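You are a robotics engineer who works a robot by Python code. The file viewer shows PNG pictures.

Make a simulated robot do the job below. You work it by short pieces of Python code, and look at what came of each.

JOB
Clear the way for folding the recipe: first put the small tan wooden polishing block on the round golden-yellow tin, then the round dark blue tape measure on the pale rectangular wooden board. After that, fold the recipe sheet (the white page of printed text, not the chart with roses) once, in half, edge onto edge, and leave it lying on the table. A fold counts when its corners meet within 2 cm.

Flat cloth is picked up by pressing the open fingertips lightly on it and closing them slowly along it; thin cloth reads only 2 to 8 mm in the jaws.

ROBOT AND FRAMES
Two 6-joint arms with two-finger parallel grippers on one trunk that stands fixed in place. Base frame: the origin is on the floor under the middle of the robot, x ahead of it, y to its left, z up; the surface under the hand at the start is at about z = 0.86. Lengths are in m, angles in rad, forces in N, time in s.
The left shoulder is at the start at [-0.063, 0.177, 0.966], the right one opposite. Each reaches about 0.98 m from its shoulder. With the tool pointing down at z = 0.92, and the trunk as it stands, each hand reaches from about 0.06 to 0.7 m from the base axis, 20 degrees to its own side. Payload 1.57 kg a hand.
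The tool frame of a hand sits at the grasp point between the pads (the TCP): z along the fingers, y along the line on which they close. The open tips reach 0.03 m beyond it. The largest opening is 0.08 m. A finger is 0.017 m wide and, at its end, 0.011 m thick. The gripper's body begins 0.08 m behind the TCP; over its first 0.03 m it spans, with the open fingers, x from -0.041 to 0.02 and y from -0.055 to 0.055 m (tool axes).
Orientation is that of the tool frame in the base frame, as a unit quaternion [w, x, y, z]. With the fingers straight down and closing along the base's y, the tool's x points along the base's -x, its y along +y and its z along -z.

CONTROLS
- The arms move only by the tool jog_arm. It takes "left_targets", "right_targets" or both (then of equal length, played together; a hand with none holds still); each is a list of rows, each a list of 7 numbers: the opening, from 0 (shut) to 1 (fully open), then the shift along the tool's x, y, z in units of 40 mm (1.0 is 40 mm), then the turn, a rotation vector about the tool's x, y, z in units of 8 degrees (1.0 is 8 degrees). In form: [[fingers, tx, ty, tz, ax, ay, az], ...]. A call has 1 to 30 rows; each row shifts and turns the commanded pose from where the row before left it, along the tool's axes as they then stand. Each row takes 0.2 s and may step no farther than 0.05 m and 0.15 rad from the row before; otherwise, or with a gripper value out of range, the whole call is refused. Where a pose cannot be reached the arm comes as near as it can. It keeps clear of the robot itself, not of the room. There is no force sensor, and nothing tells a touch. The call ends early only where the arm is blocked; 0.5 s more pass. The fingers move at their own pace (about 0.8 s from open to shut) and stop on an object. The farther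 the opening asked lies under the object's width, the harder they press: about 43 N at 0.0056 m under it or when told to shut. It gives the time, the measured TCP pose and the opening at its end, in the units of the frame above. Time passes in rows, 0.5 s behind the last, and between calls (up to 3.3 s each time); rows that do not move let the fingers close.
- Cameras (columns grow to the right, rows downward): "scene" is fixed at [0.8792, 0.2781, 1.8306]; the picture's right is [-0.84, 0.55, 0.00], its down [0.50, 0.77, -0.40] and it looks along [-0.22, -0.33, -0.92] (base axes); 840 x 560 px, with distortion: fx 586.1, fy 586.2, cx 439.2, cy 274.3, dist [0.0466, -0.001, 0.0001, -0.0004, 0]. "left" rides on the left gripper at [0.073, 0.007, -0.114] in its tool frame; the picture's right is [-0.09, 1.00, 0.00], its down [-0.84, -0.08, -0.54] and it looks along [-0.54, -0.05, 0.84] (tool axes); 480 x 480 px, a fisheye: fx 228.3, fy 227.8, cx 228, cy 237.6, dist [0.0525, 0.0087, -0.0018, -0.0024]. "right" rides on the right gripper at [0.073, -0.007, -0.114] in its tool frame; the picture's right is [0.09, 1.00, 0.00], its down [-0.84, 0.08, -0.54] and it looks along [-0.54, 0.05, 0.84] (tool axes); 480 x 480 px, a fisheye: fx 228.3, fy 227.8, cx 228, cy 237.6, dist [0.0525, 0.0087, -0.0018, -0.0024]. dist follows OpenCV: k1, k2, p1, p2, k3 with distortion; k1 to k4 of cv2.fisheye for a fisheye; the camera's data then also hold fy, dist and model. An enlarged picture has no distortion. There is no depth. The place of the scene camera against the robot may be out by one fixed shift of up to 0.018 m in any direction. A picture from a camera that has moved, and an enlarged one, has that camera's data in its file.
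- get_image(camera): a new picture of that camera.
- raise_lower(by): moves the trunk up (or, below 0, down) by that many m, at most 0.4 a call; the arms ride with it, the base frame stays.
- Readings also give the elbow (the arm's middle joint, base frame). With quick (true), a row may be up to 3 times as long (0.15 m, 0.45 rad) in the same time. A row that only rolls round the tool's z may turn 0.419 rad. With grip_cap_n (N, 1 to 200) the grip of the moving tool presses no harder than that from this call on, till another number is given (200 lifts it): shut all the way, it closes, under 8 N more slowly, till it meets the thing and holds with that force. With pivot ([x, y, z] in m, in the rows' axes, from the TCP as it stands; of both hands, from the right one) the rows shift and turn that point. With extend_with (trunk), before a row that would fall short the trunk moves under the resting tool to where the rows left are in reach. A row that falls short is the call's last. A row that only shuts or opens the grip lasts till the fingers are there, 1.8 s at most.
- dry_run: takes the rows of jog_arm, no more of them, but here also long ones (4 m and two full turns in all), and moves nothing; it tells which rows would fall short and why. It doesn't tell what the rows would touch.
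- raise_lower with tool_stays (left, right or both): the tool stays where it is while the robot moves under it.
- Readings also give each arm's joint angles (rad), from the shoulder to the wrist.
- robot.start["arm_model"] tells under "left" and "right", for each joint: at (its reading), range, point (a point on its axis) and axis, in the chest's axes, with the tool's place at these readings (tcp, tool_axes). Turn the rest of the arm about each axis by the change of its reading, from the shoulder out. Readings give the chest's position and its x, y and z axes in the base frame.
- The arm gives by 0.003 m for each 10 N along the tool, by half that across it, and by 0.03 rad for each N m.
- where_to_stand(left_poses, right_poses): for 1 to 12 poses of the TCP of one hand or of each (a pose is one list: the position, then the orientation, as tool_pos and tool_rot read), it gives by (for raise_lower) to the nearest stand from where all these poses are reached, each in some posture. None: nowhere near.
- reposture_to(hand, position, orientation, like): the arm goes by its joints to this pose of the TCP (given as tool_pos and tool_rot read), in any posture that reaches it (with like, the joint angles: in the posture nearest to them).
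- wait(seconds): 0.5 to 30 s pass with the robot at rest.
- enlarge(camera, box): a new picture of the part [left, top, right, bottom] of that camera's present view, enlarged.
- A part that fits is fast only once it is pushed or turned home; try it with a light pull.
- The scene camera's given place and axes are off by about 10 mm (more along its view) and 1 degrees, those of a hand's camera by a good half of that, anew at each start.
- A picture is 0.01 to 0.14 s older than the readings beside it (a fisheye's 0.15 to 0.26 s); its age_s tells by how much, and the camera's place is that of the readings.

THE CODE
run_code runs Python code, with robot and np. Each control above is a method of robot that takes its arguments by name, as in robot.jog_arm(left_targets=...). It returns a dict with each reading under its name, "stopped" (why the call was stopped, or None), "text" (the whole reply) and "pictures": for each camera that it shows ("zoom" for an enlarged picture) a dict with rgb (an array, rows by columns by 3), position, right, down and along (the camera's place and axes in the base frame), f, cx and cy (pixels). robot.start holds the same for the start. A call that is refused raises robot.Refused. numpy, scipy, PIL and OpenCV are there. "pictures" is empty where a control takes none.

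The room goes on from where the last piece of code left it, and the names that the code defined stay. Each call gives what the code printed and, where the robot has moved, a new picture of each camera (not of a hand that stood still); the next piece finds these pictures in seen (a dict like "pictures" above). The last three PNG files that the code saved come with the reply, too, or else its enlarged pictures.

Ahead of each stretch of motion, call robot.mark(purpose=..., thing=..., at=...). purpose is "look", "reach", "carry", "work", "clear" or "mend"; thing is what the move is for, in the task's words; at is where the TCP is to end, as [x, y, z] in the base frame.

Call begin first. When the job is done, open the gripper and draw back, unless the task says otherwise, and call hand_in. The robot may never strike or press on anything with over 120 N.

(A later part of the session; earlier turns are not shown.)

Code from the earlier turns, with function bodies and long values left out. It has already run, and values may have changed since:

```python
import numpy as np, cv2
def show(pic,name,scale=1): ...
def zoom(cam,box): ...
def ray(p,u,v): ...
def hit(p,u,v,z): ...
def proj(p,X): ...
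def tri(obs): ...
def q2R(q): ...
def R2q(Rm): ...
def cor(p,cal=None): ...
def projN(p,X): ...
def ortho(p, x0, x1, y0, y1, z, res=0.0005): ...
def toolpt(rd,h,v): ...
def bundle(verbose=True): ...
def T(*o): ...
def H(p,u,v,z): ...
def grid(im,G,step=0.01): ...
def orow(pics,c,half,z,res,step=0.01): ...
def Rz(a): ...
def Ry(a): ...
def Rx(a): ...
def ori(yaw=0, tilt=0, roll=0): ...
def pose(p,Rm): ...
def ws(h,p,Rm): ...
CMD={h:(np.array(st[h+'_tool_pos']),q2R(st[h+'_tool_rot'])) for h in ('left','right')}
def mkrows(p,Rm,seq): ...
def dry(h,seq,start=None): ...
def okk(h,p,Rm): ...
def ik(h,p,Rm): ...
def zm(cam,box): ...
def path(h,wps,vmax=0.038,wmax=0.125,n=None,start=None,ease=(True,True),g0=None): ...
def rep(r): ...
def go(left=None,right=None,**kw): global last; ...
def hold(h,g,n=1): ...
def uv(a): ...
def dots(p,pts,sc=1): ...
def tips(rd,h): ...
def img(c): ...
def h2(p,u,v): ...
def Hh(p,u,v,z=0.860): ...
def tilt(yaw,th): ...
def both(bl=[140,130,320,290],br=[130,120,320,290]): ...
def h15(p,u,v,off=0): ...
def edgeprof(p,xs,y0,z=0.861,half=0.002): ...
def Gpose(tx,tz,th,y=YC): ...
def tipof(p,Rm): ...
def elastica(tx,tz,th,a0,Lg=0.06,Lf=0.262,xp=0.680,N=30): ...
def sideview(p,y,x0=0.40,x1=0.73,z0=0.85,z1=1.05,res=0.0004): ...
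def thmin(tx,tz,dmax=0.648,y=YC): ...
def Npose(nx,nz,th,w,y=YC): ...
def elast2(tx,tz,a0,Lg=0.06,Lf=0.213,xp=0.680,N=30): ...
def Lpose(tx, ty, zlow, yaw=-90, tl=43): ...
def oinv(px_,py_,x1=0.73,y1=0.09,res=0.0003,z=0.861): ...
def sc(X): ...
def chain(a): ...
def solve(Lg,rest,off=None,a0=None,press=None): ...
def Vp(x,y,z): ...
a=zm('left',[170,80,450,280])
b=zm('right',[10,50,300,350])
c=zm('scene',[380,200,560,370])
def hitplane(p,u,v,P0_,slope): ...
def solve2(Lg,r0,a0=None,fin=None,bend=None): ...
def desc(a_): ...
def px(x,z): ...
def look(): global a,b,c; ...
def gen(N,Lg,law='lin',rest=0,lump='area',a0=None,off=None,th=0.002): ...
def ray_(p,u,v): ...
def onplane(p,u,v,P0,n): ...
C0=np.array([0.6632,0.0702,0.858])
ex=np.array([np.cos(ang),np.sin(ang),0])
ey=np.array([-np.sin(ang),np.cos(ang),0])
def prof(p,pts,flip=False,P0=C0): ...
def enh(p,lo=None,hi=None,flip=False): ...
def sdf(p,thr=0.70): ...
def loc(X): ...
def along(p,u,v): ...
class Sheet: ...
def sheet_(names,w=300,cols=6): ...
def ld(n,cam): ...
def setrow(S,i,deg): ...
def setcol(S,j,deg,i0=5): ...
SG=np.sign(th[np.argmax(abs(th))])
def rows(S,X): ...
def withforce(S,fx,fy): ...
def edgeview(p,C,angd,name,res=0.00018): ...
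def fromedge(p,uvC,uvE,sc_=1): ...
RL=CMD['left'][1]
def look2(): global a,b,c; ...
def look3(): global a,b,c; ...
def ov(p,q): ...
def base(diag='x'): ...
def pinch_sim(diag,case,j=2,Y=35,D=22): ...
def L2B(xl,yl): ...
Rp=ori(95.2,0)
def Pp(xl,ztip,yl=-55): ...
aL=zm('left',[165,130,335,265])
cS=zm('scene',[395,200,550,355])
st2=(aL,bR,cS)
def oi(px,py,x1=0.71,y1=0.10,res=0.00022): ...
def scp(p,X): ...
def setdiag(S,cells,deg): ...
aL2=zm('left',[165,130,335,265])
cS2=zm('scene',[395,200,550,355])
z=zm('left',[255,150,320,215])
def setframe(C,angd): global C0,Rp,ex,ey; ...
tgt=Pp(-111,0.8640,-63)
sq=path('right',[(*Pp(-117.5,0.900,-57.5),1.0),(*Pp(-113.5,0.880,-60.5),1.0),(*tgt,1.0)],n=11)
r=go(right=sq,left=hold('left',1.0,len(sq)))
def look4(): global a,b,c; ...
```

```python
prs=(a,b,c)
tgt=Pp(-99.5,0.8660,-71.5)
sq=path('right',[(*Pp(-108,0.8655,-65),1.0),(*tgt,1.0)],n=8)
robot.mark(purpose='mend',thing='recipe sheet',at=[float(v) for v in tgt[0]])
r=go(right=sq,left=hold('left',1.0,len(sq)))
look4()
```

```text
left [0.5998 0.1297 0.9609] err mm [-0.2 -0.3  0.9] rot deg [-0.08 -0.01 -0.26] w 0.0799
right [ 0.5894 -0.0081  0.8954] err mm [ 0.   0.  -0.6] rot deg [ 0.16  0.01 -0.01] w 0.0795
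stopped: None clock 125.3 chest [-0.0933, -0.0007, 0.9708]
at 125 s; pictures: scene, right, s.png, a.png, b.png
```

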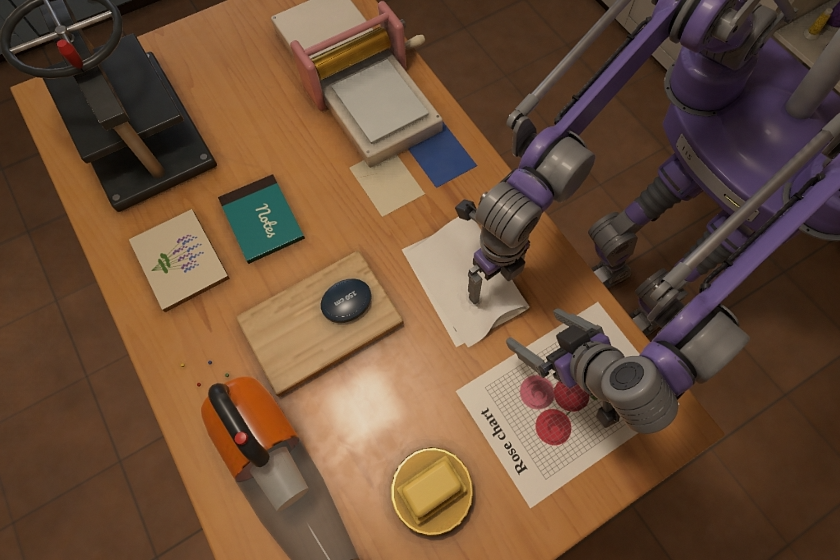

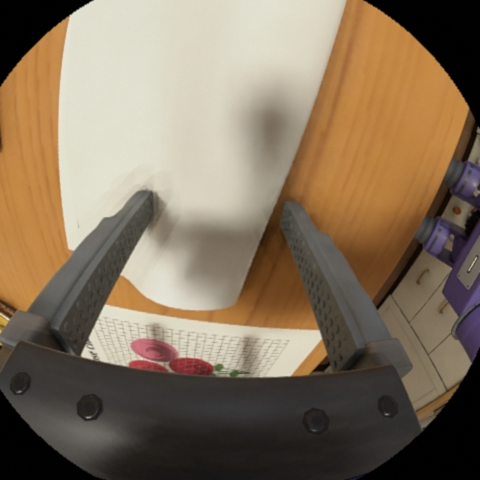

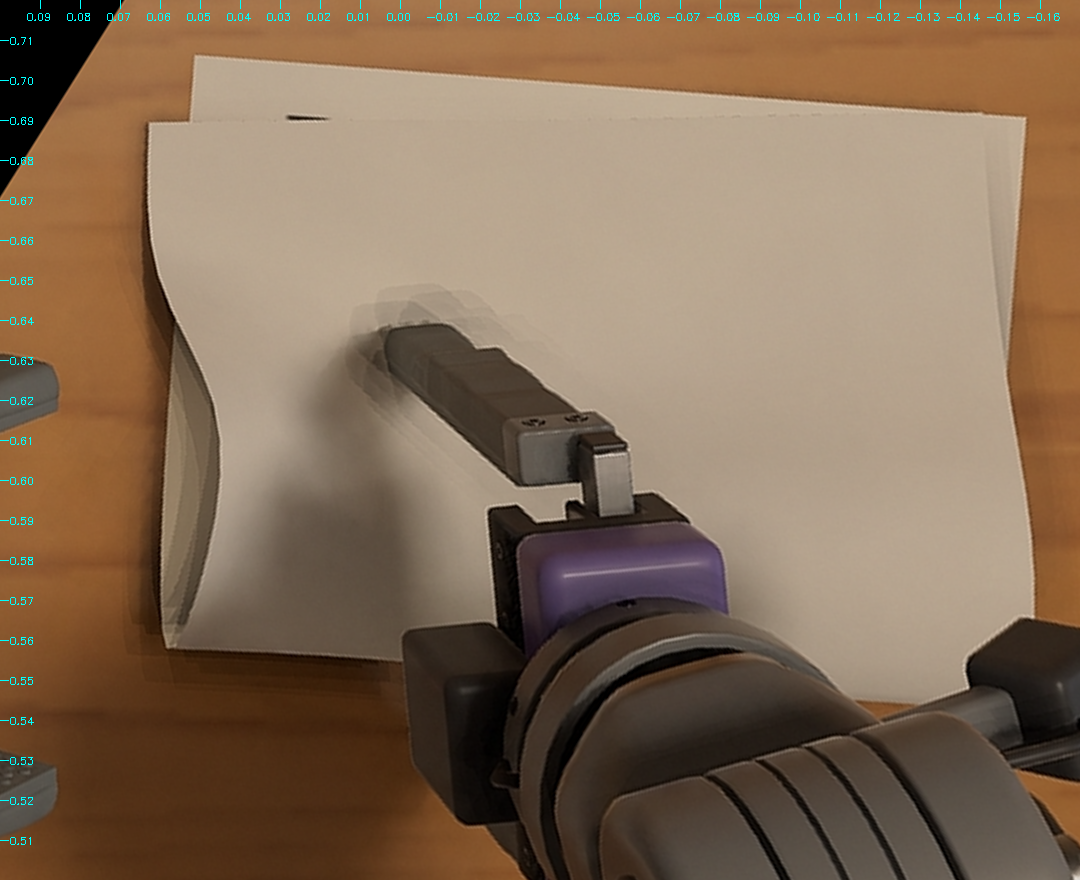

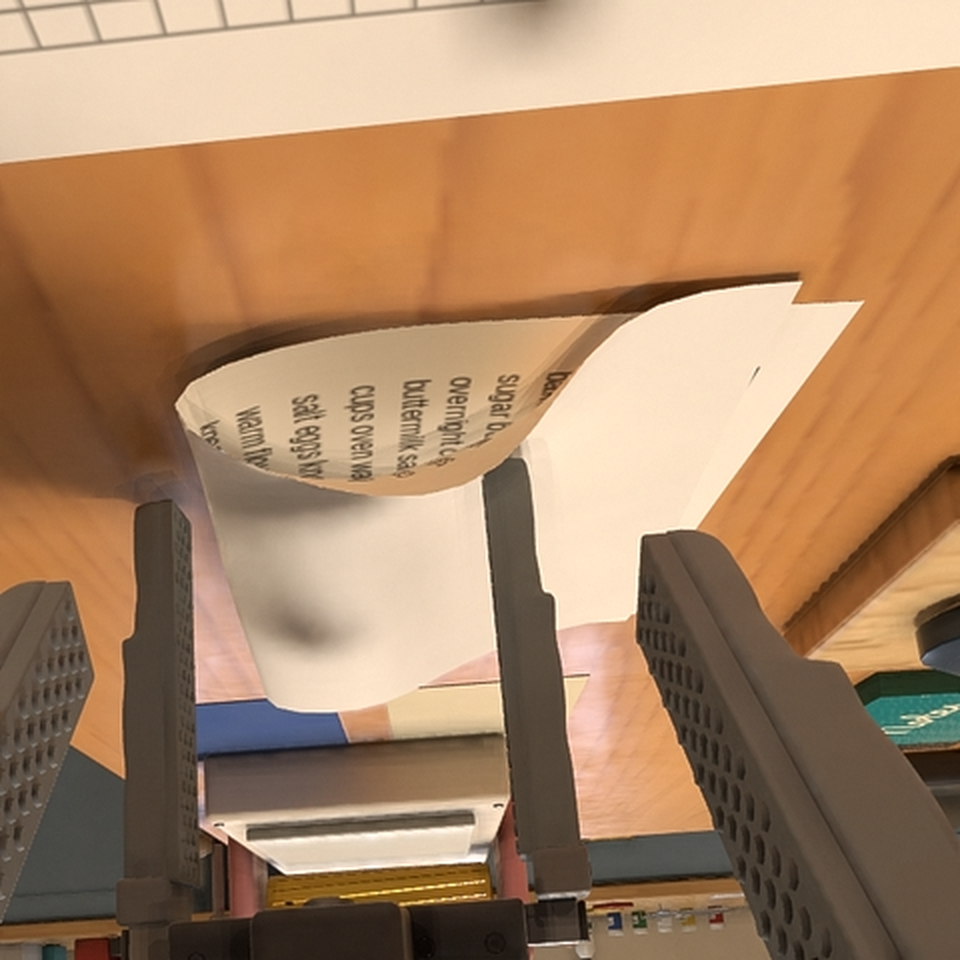

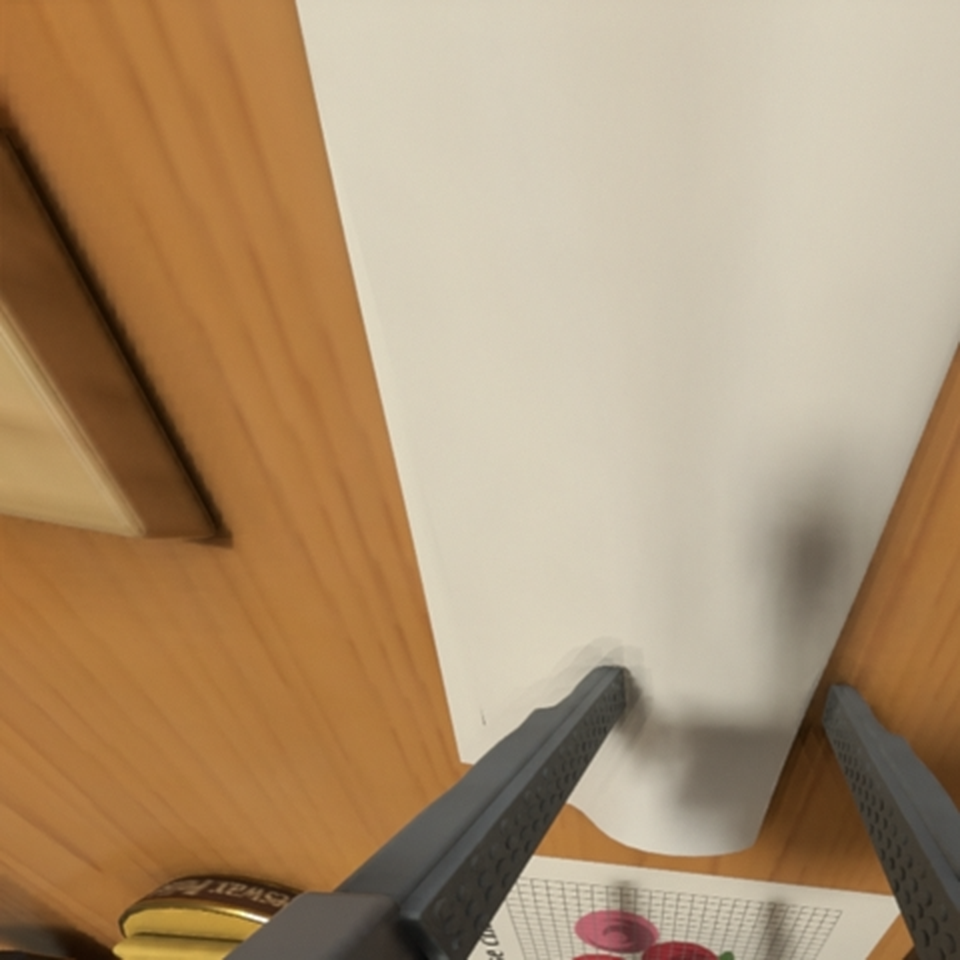

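```python
def con(p,ch=1,lo=25,hi=99.5):
    g=cv2.GaussianBlur(np.asarray(p['rgb']).astype(np.float32)[...,2],(0,0),0.9);m=g>np.percentile(g,70)*0.8
    l,h=np.percentile(g[m],[1,99.5]);return np.clip((g-l)/(h-l)*255,0,255).astype(np.uint8)
e1=zm('right',[45,20,165,140]);e2=zm('right',[45,130,175,260]);e3=zm('scene',[395,240,485,350])
show(np.hstack([con(e1),con(e2)]),'a.png',2);show(con(e3),'b.png',2);show(con(st2[1]),'c.png',2)
```

```text
at 125 s; pictures: a.png, b.png, c.png
```

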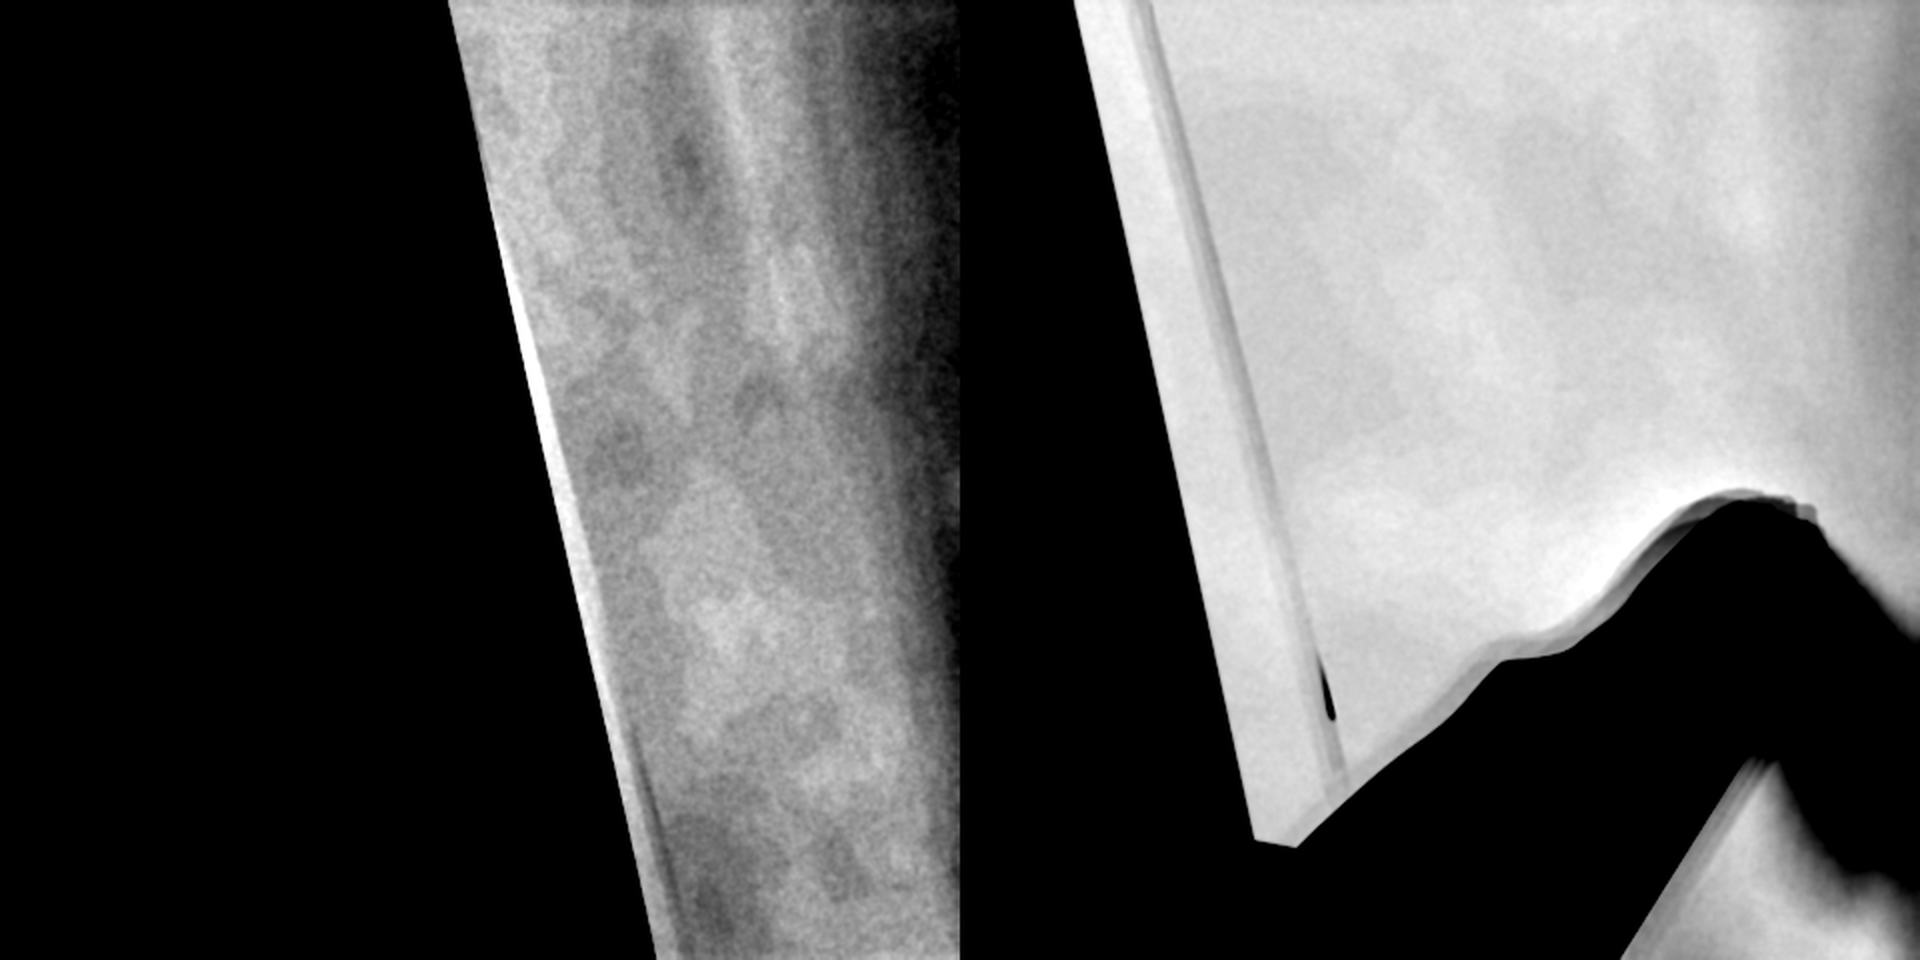

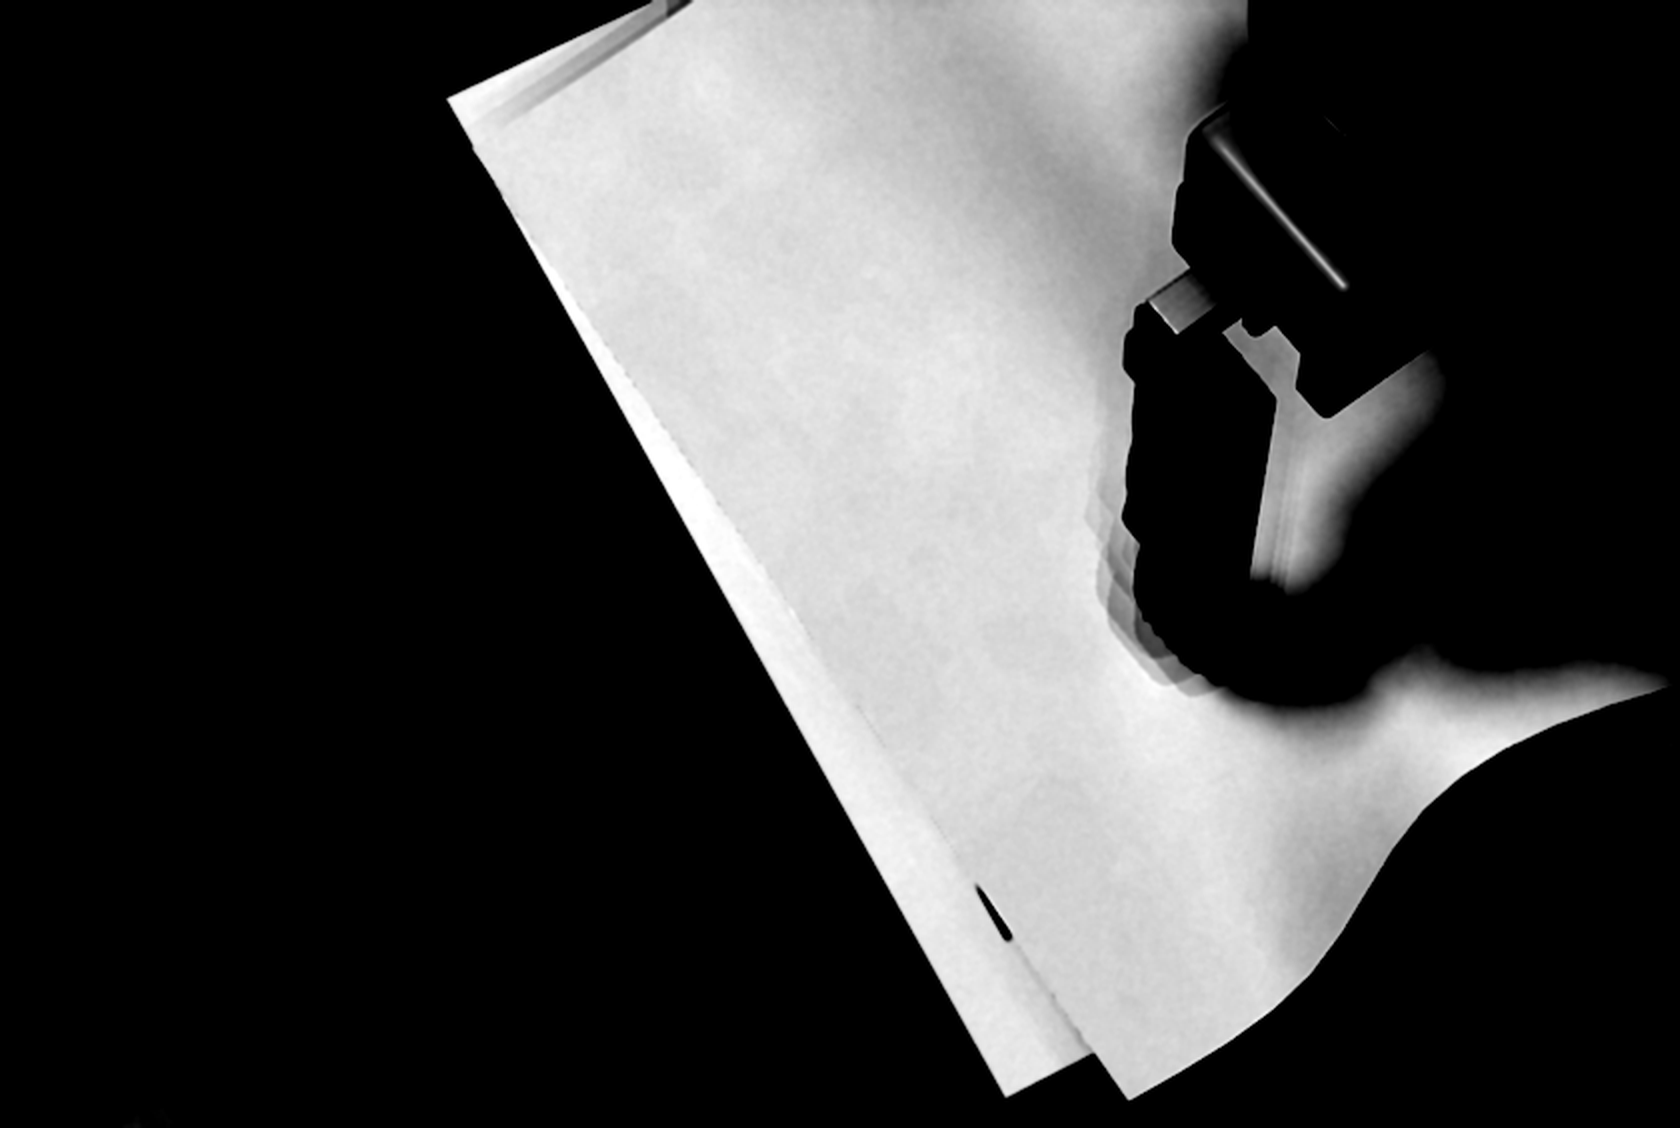

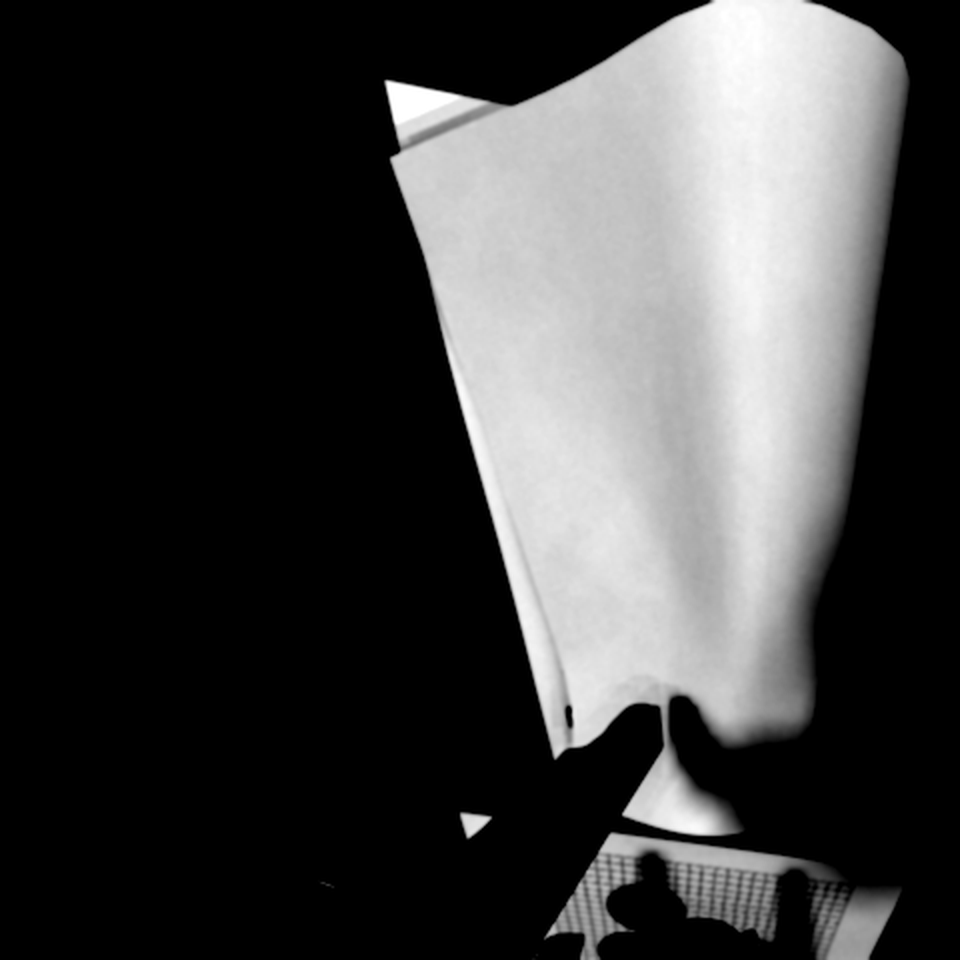

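```python
for tl in [20,25,30,35,40,45]:
    print(tl,ik('right',*Lpose(0.7056,-0.024,0.860,86,tl)))
print(ik('left',*Lpose(0.665,0.055,0.868,-94,43)))
print(last['right_joint angles'])
```

```text
20 ('far', np.float64(0.025))
25 ('far', np.float64(0.021))
30 ('far', np.float64(0.016))
35 ('far', np.float64(0.012))
40 ('far', np.float64(0.009))
45 ('far', np.float64(0.006))
[ 0.06   1.093  0.     1.413  0.753  1.541 -1.775  0.651]
[-0.267, 0.721, 0.0, 1.588, -0.042, 1.415, -1.391]
at 125 s; pictures: none, as the robot has not moved
```

```python
s1=path('right',[(*Pp(-111,0.8657,-63),1.0),(*Pp(-119,0.8660,-61),1.0)],n=6,ease=(True,False))
hovR=Lpose(0.686,-0.012,0.884,93,40)
s2=path('right',[(*Pp(-121,0.880,-59),1.0),(*Pp(-121,0.912,-59),1.0),(np.array([0.620,-0.015,0.950]),ori(94,18),0.3),(np.array([0.675,-0.024,0.930]),ori(93,36),0.0),(*hovR,0.0)],start=s1[-1][:2],g0=1.0,n=16)
sr_=s1+s2
hovL=Lpose(0.640,0.103,0.880,-87,43)
sl_=hold('left',1.0,10)+path('left',[(np.array([0.625,0.125,0.935]),RL,0.2),(*hovL,0.0)],n=12)
print(ik('right',*hovR),ik('left',*hovL))
print(robot.dry_run(left_targets=mkrows(*CMD['left'],sl_),right_targets=mkrows(*CMD['right'],sr_))['text'][:400])
for q in sr_: print(np.round(q[0]+0.03*q[1][:,2],3),round(q[2],2))
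```

```text
('far', np.float64(0.012)) [ 0.135  0.858  0.     1.61   0.771  1.511 -1.741  0.614]
right hand would fall short: row 19, 20, 22 (row 19: the arm is stretched; short by 0.006 m and 0.017 rad; the last pose is in reach with the trunk moved by 0.05 m; with extend_with the robot looks for a place from which the rows are in reach)
[ 0.588 -0.007  0.866] 1.0
[ 0.586 -0.005  0.866] 1.0
[ 0.582 -0.002  0.866] 1.0
[ 0.578 -0.001  0.866] 1.0
[0.574 0.001 0.866] 1.0
[0.569 0.001 0.866] 1.0
[0.568 0.002 0.872] 1.0
[0.567 0.003 0.886] 1.0
[0.567 0.003 0.905] 1.0
[0.569 0.004 0.914] 0.91
[0.576 0.002 0.917] 0.77
[ 0.588 -0.     0.919] 0.63
[ 0.602 -0.003  0.92 ] 0.49
[ 0.615 -0.005  0.921] 0.35
[ 0.626 -0.006  0.921] 0.26
[ 0.637 -0.007  0.92 ] 0.2
[ 0.648 -0.007  0.917] 0.14
[ 0.659 -0.007  0.913] 0.08
[ 0.67  -0.007  0.908] 0.02
[ 0.679 -0.006  0.901] 0.0
[ 0.683 -0.006  0.893] 0.0
[ 0.686 -0.005  0.889] 0.0
at 125 s; pictures: scene
```

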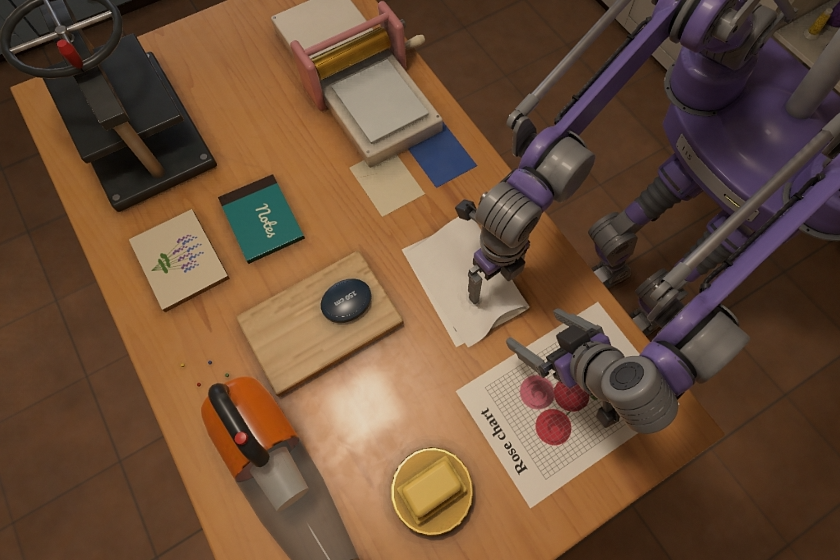

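```python
s1=path('right',[(*Pp(-117,0.8657,-69),1.0),(*Pp(-134,0.8660,-67),1.0)],n=7,ease=(True,False))
hovR=Lpose(0.670,-0.016,0.884,88,42)
s2=path('right',[(*Pp(-136.5,0.880,-66),1.0),(*Pp(-136.5,0.912,-65),1.0),(np.array([0.600,-0.020,0.950]),ori(92,18),0.3),(np.array([0.655,-0.028,0.930]),ori(88,38),0.0),(*hovR,0.0)],start=s1[-1][:2],g0=1.0,n=16)
sr_=s1+s2
hovL=Lpose(0.622,0.106,0.882,-86,43)
sl_=hold('left',1.0,11)+path('left',[(np.array([0.614,0.128,0.935]),RL,0.2),(*hovL,0.0)],n=12)
print(ik('right',*hovR),ik('left',*hovL))
d=robot.dry_run(left_targets=mkrows(*CMD['left'],sl_),right_targets=mkrows(*CMD['right'],sr_))['text'][:400];print(d)
if 'every row' in d:
    robot.mark(purpose='mend',thing='recipe sheet',at=[float(v) for v in hovR[0]])
    r=go(left=sl_,right=sr_)
    def look5():
        global a,b,c
        a=zm('left',[100,70,400,290]);b=zm('right',[170,70,400,270]);c=zm('scene',[390,195,580,365])
        show(grid(*ortho(c,0.48,0.70,-0.17,0.11,0.861,0.00025)),'s.png');show(a,'a.png',2);show(b,'b.png',2)
    look5()
```

```text
[-0.     0.989  0.     1.458  0.742  1.428 -1.653  0.642] [ 0.143  0.778  0.     1.678  0.773  1.506 -1.734  0.594]
every row is in reach
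left [0.6206 0.1208 0.9112] err mm [-0.4  0.6  1.5] rot deg [ 0.01 -0.23 -0.16] w 0.0
right [ 0.6704 -0.0285  0.9122] err mm [0.9 1.2 0.2] rot deg [-0.23  0.16  0.24] w 0.0002
stopped: None clock 130.3 chest [-0.0934, -0.0006, 0.9708]
at 130 s; pictures: scene, right, left, s.png, a.png, b.png
```

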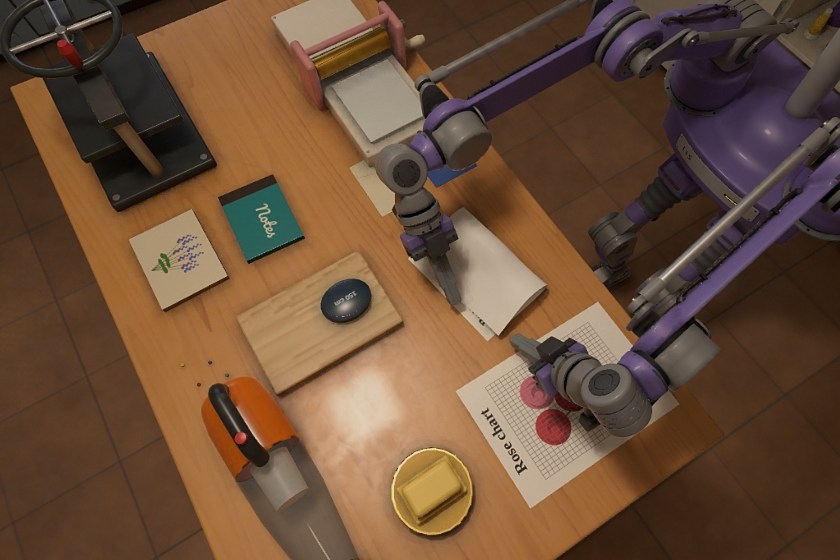

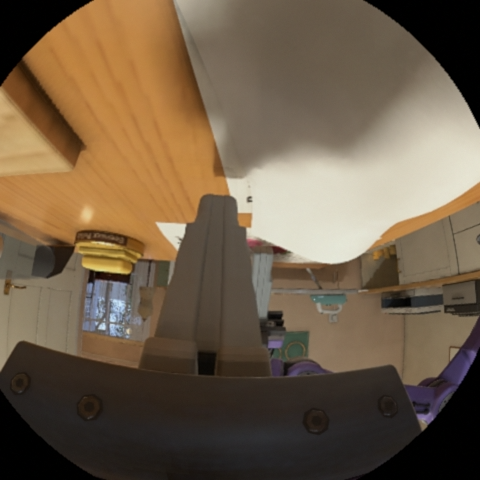

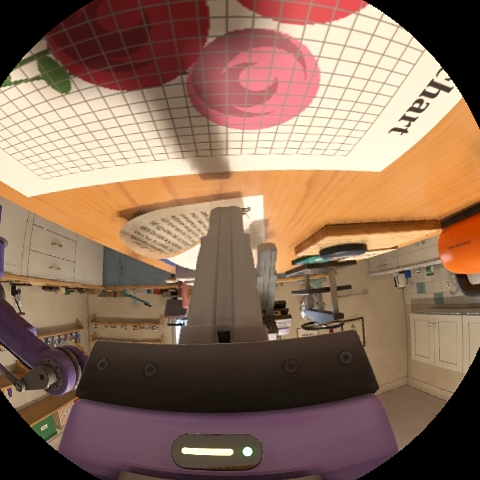

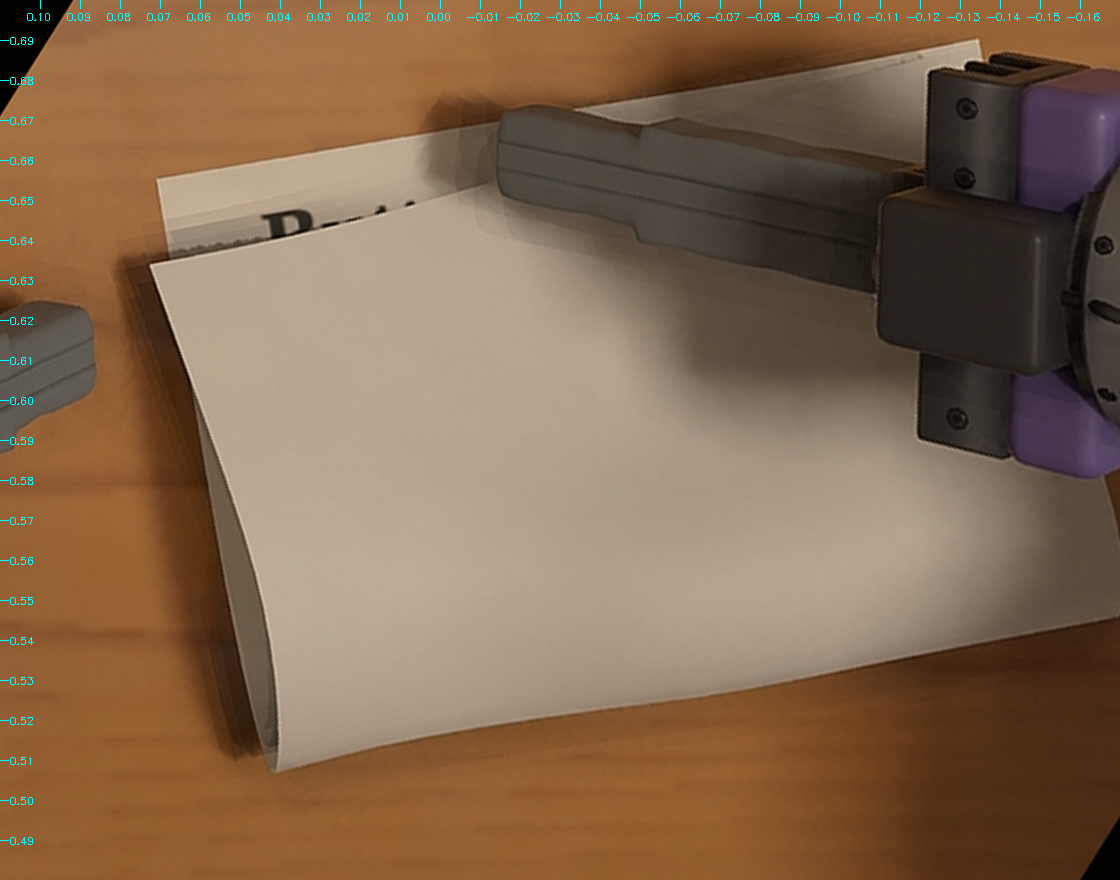

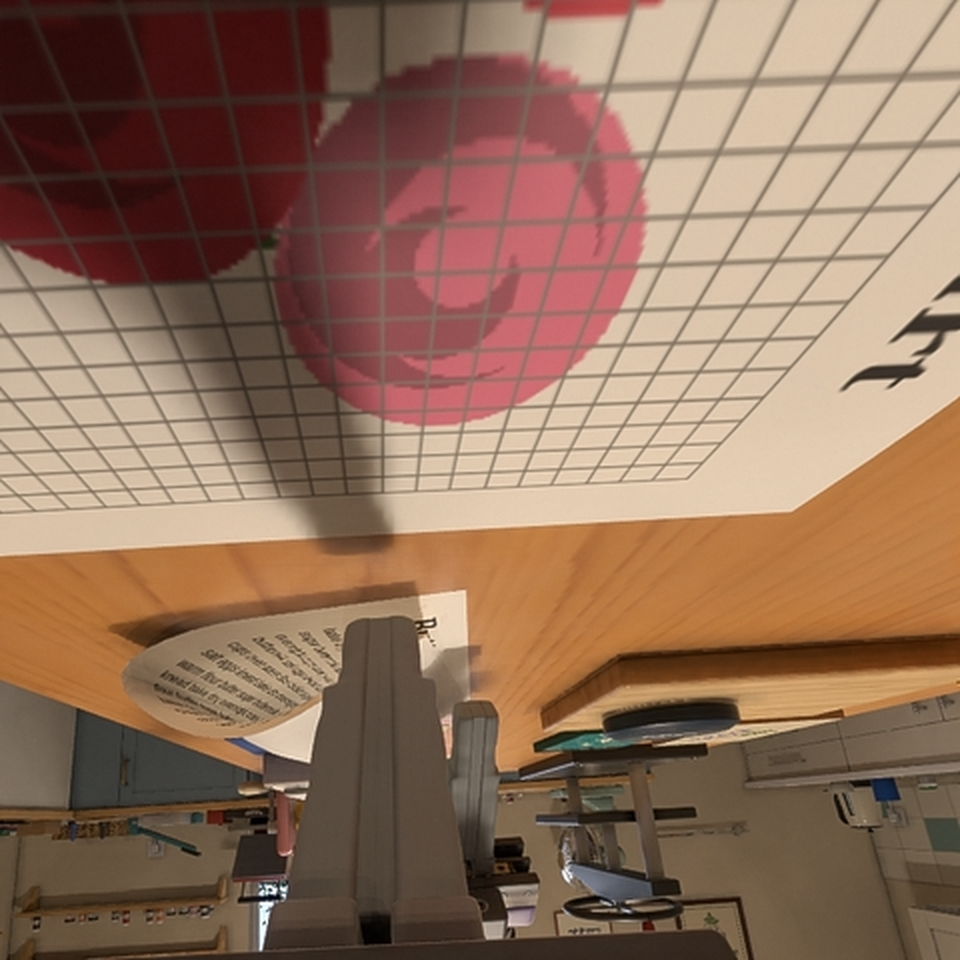

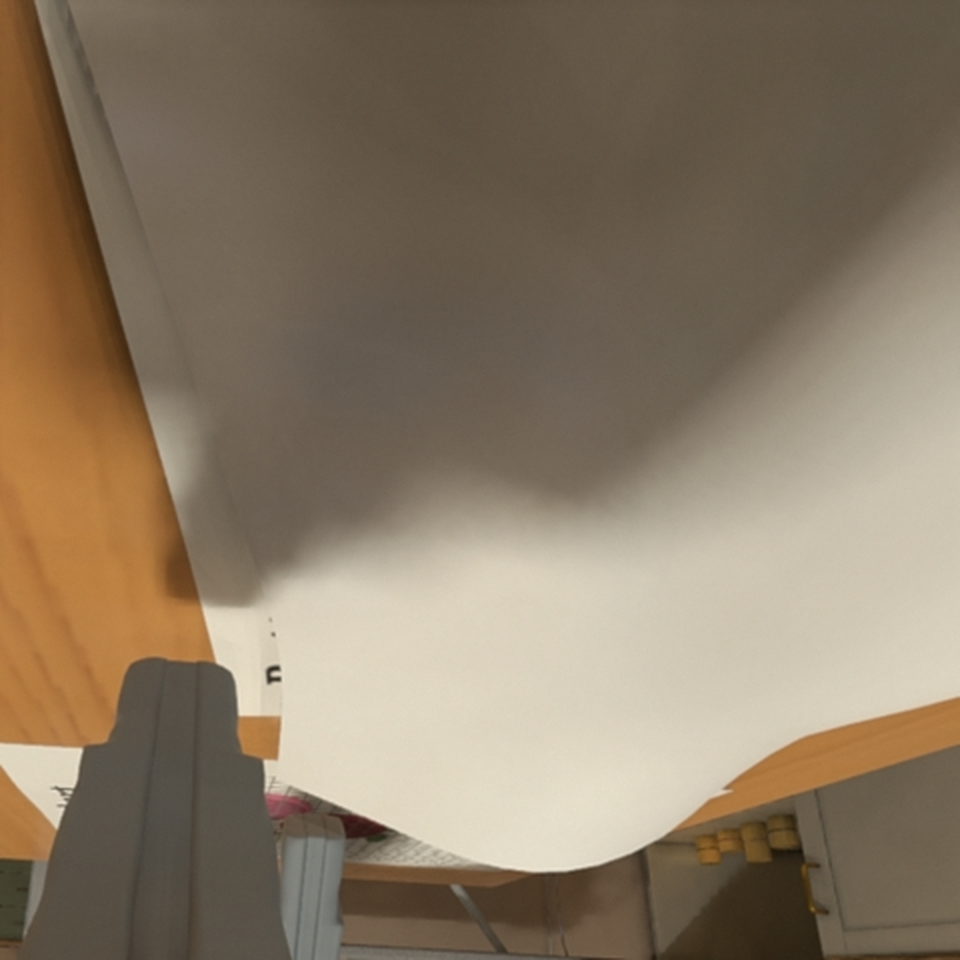

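```python
st3=(a,b,c)
pinR=Lpose(0.6738,-0.013,0.8592,88,42);lowL=Lpose(0.616,0.089,0.8645,-85,43)
sr_=path('right',[(*Lpose(0.6736,-0.0135,0.870,88,42),0.0),(*pinR,0.0)],n=7)
sl_=path('left',[(*lowL,0.0)],n=7)
robot.mark(purpose='mend',thing='recipe sheet',at=[float(v) for v in pinR[0]])
r=go(left=sl_,right=sr_)
def look5():
    global a,b,c
    a=zm('left',[95,130,315,300]);b=zm('right',[180,110,330,250]);c=zm('scene',[390,195,580,365])
    show(grid(*ortho(c,0.48,0.70,-0.17,0.11,0.861,0.00025)),'s.png');show(a,'a.png',2);show(b,'b.png',2)
look5()
```

```text
left [0.6156 0.1047 0.8931] err mm [0.8 1.5 0.9] rot deg [-0.1  -0.23 -0.03] w 0.0
right [ 0.6736 -0.0261  0.8892] err mm [0.3 0.6 2. ] rot deg [0.03 0.2  0.34] w 0.0002
stopped: None clock 131.9 chest [-0.0935, -0.0007, 0.9708]
at 132 s; pictures: scene, right, left, s.png, a.png, b.png
```

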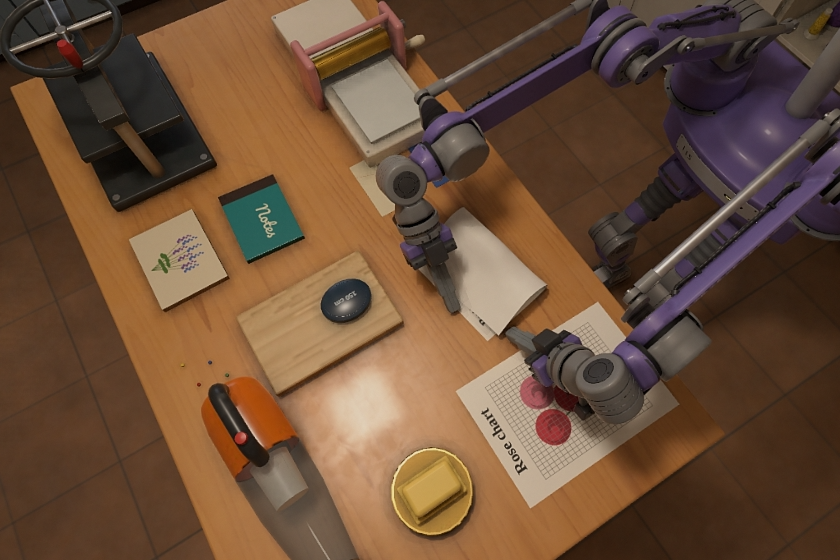

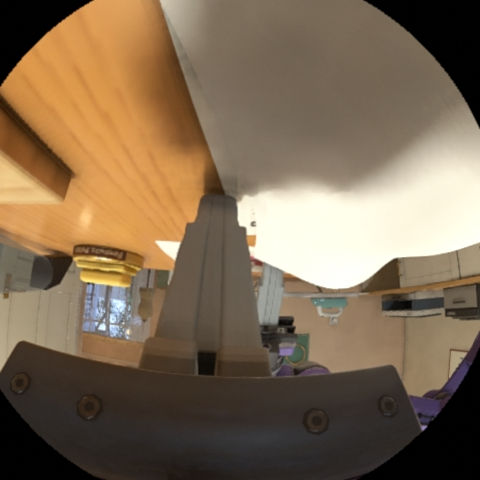

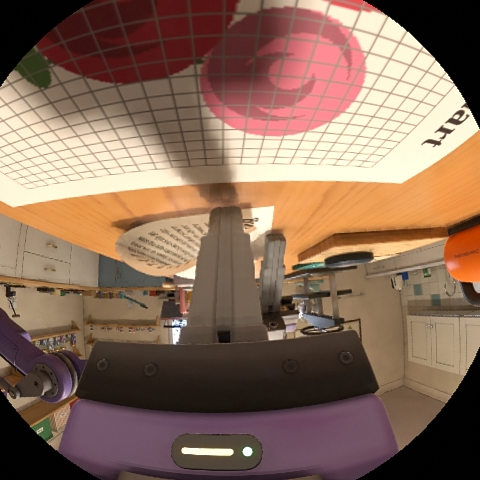

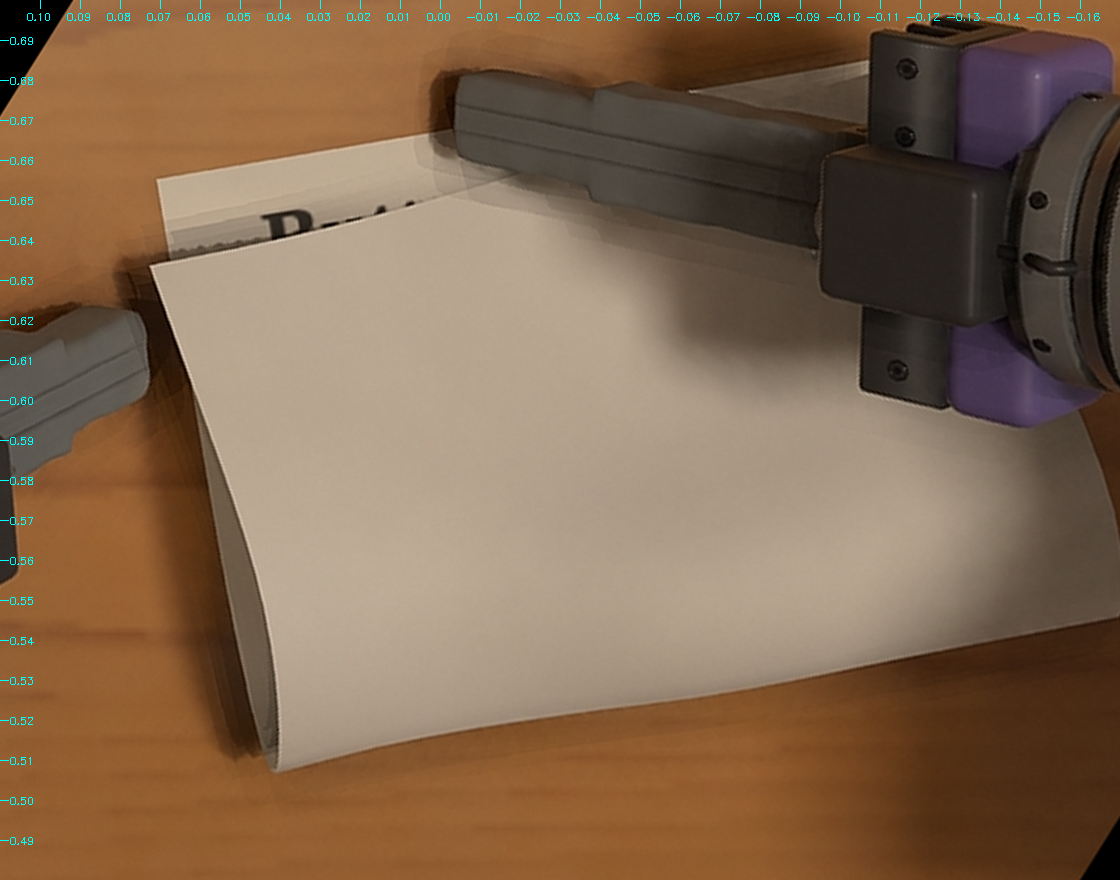

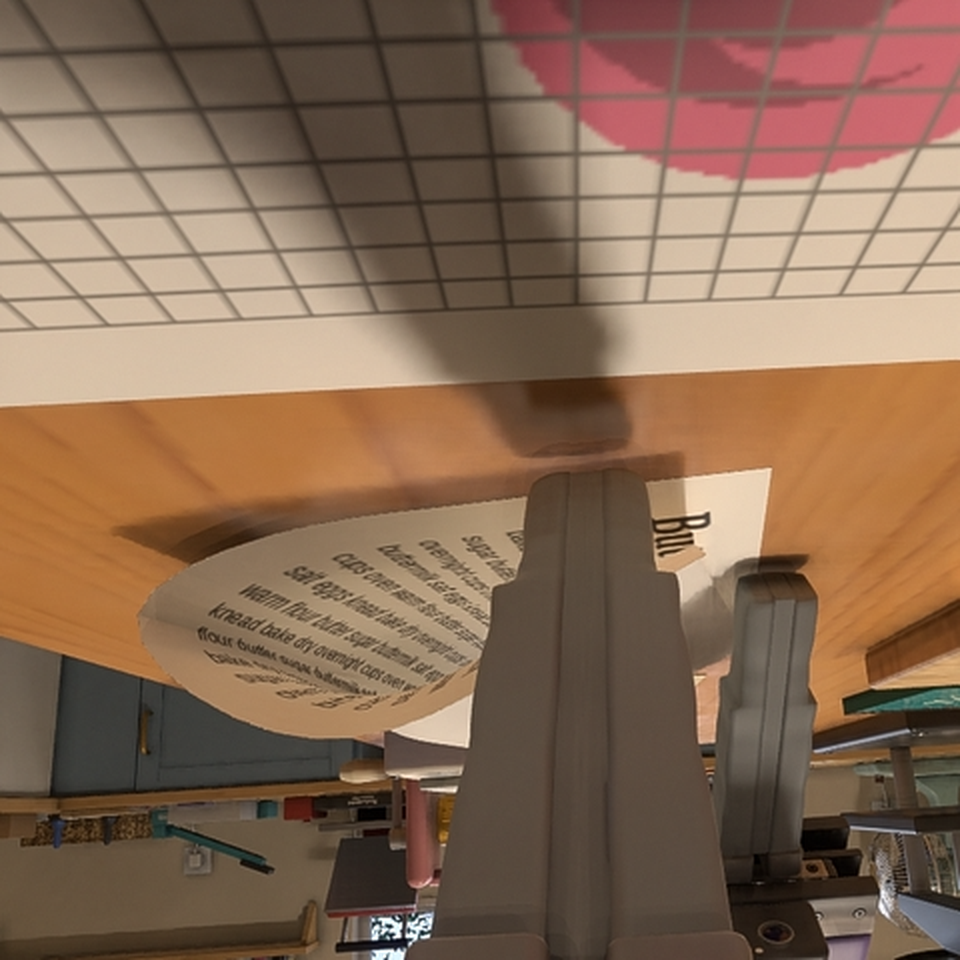

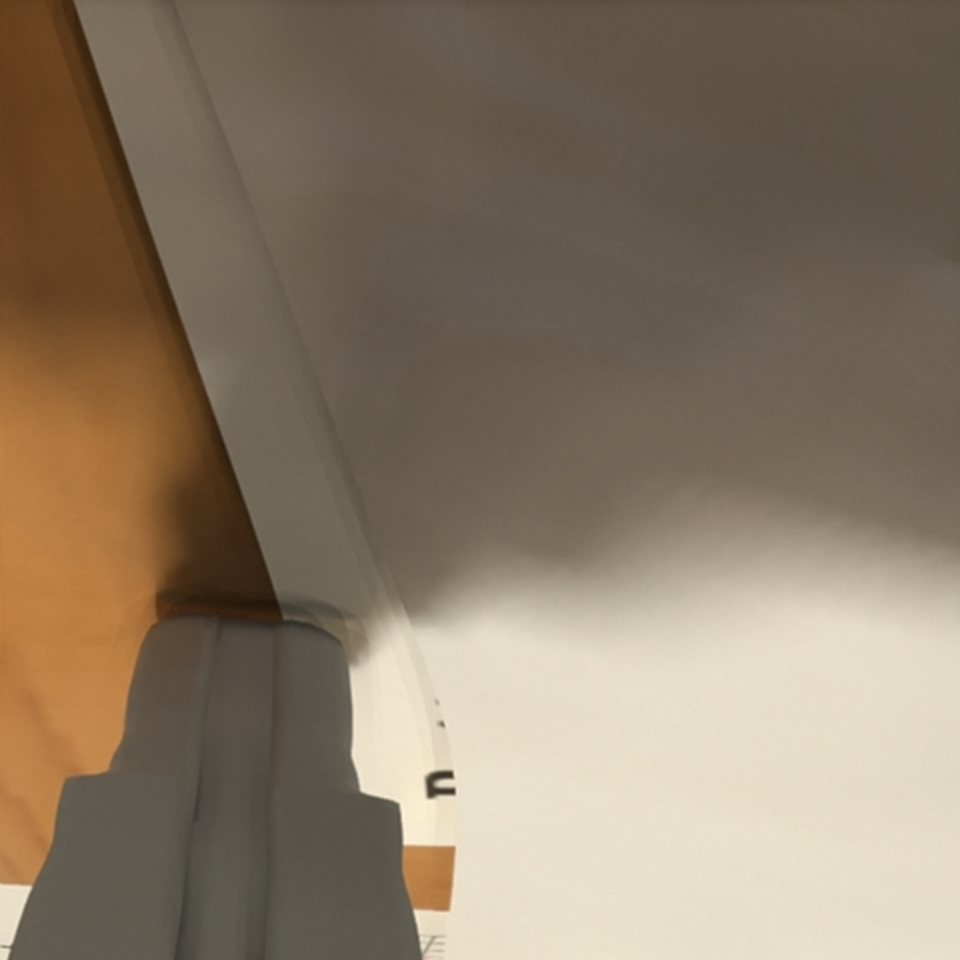

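```python
pl=Lpose(0.6185,0.0725,0.8645,-85,43)
sl_=path('left',[(*pl,0.0)],n=9)
robot.mark(purpose='mend',thing='recipe sheet',at=[float(v) for v in pl[0]])
r=go(left=sl_,right=hold('right',0.0,len(sl_)))
look5()
```

```text
left [0.6171 0.0881 0.8923] err mm [-0.2  1.4  0.1] rot deg [-0.07 -0.1  -0.17] w 0.0
right [ 0.6736 -0.0261  0.8892] err mm [0.3 0.6 2. ] rot deg [0.03 0.2  0.34] w 0.0002
stopped: None clock 133.8 chest [-0.0935, -0.0007, 0.9708]
at 134 s; pictures: scene, left, s.png, a.png, b.png
```

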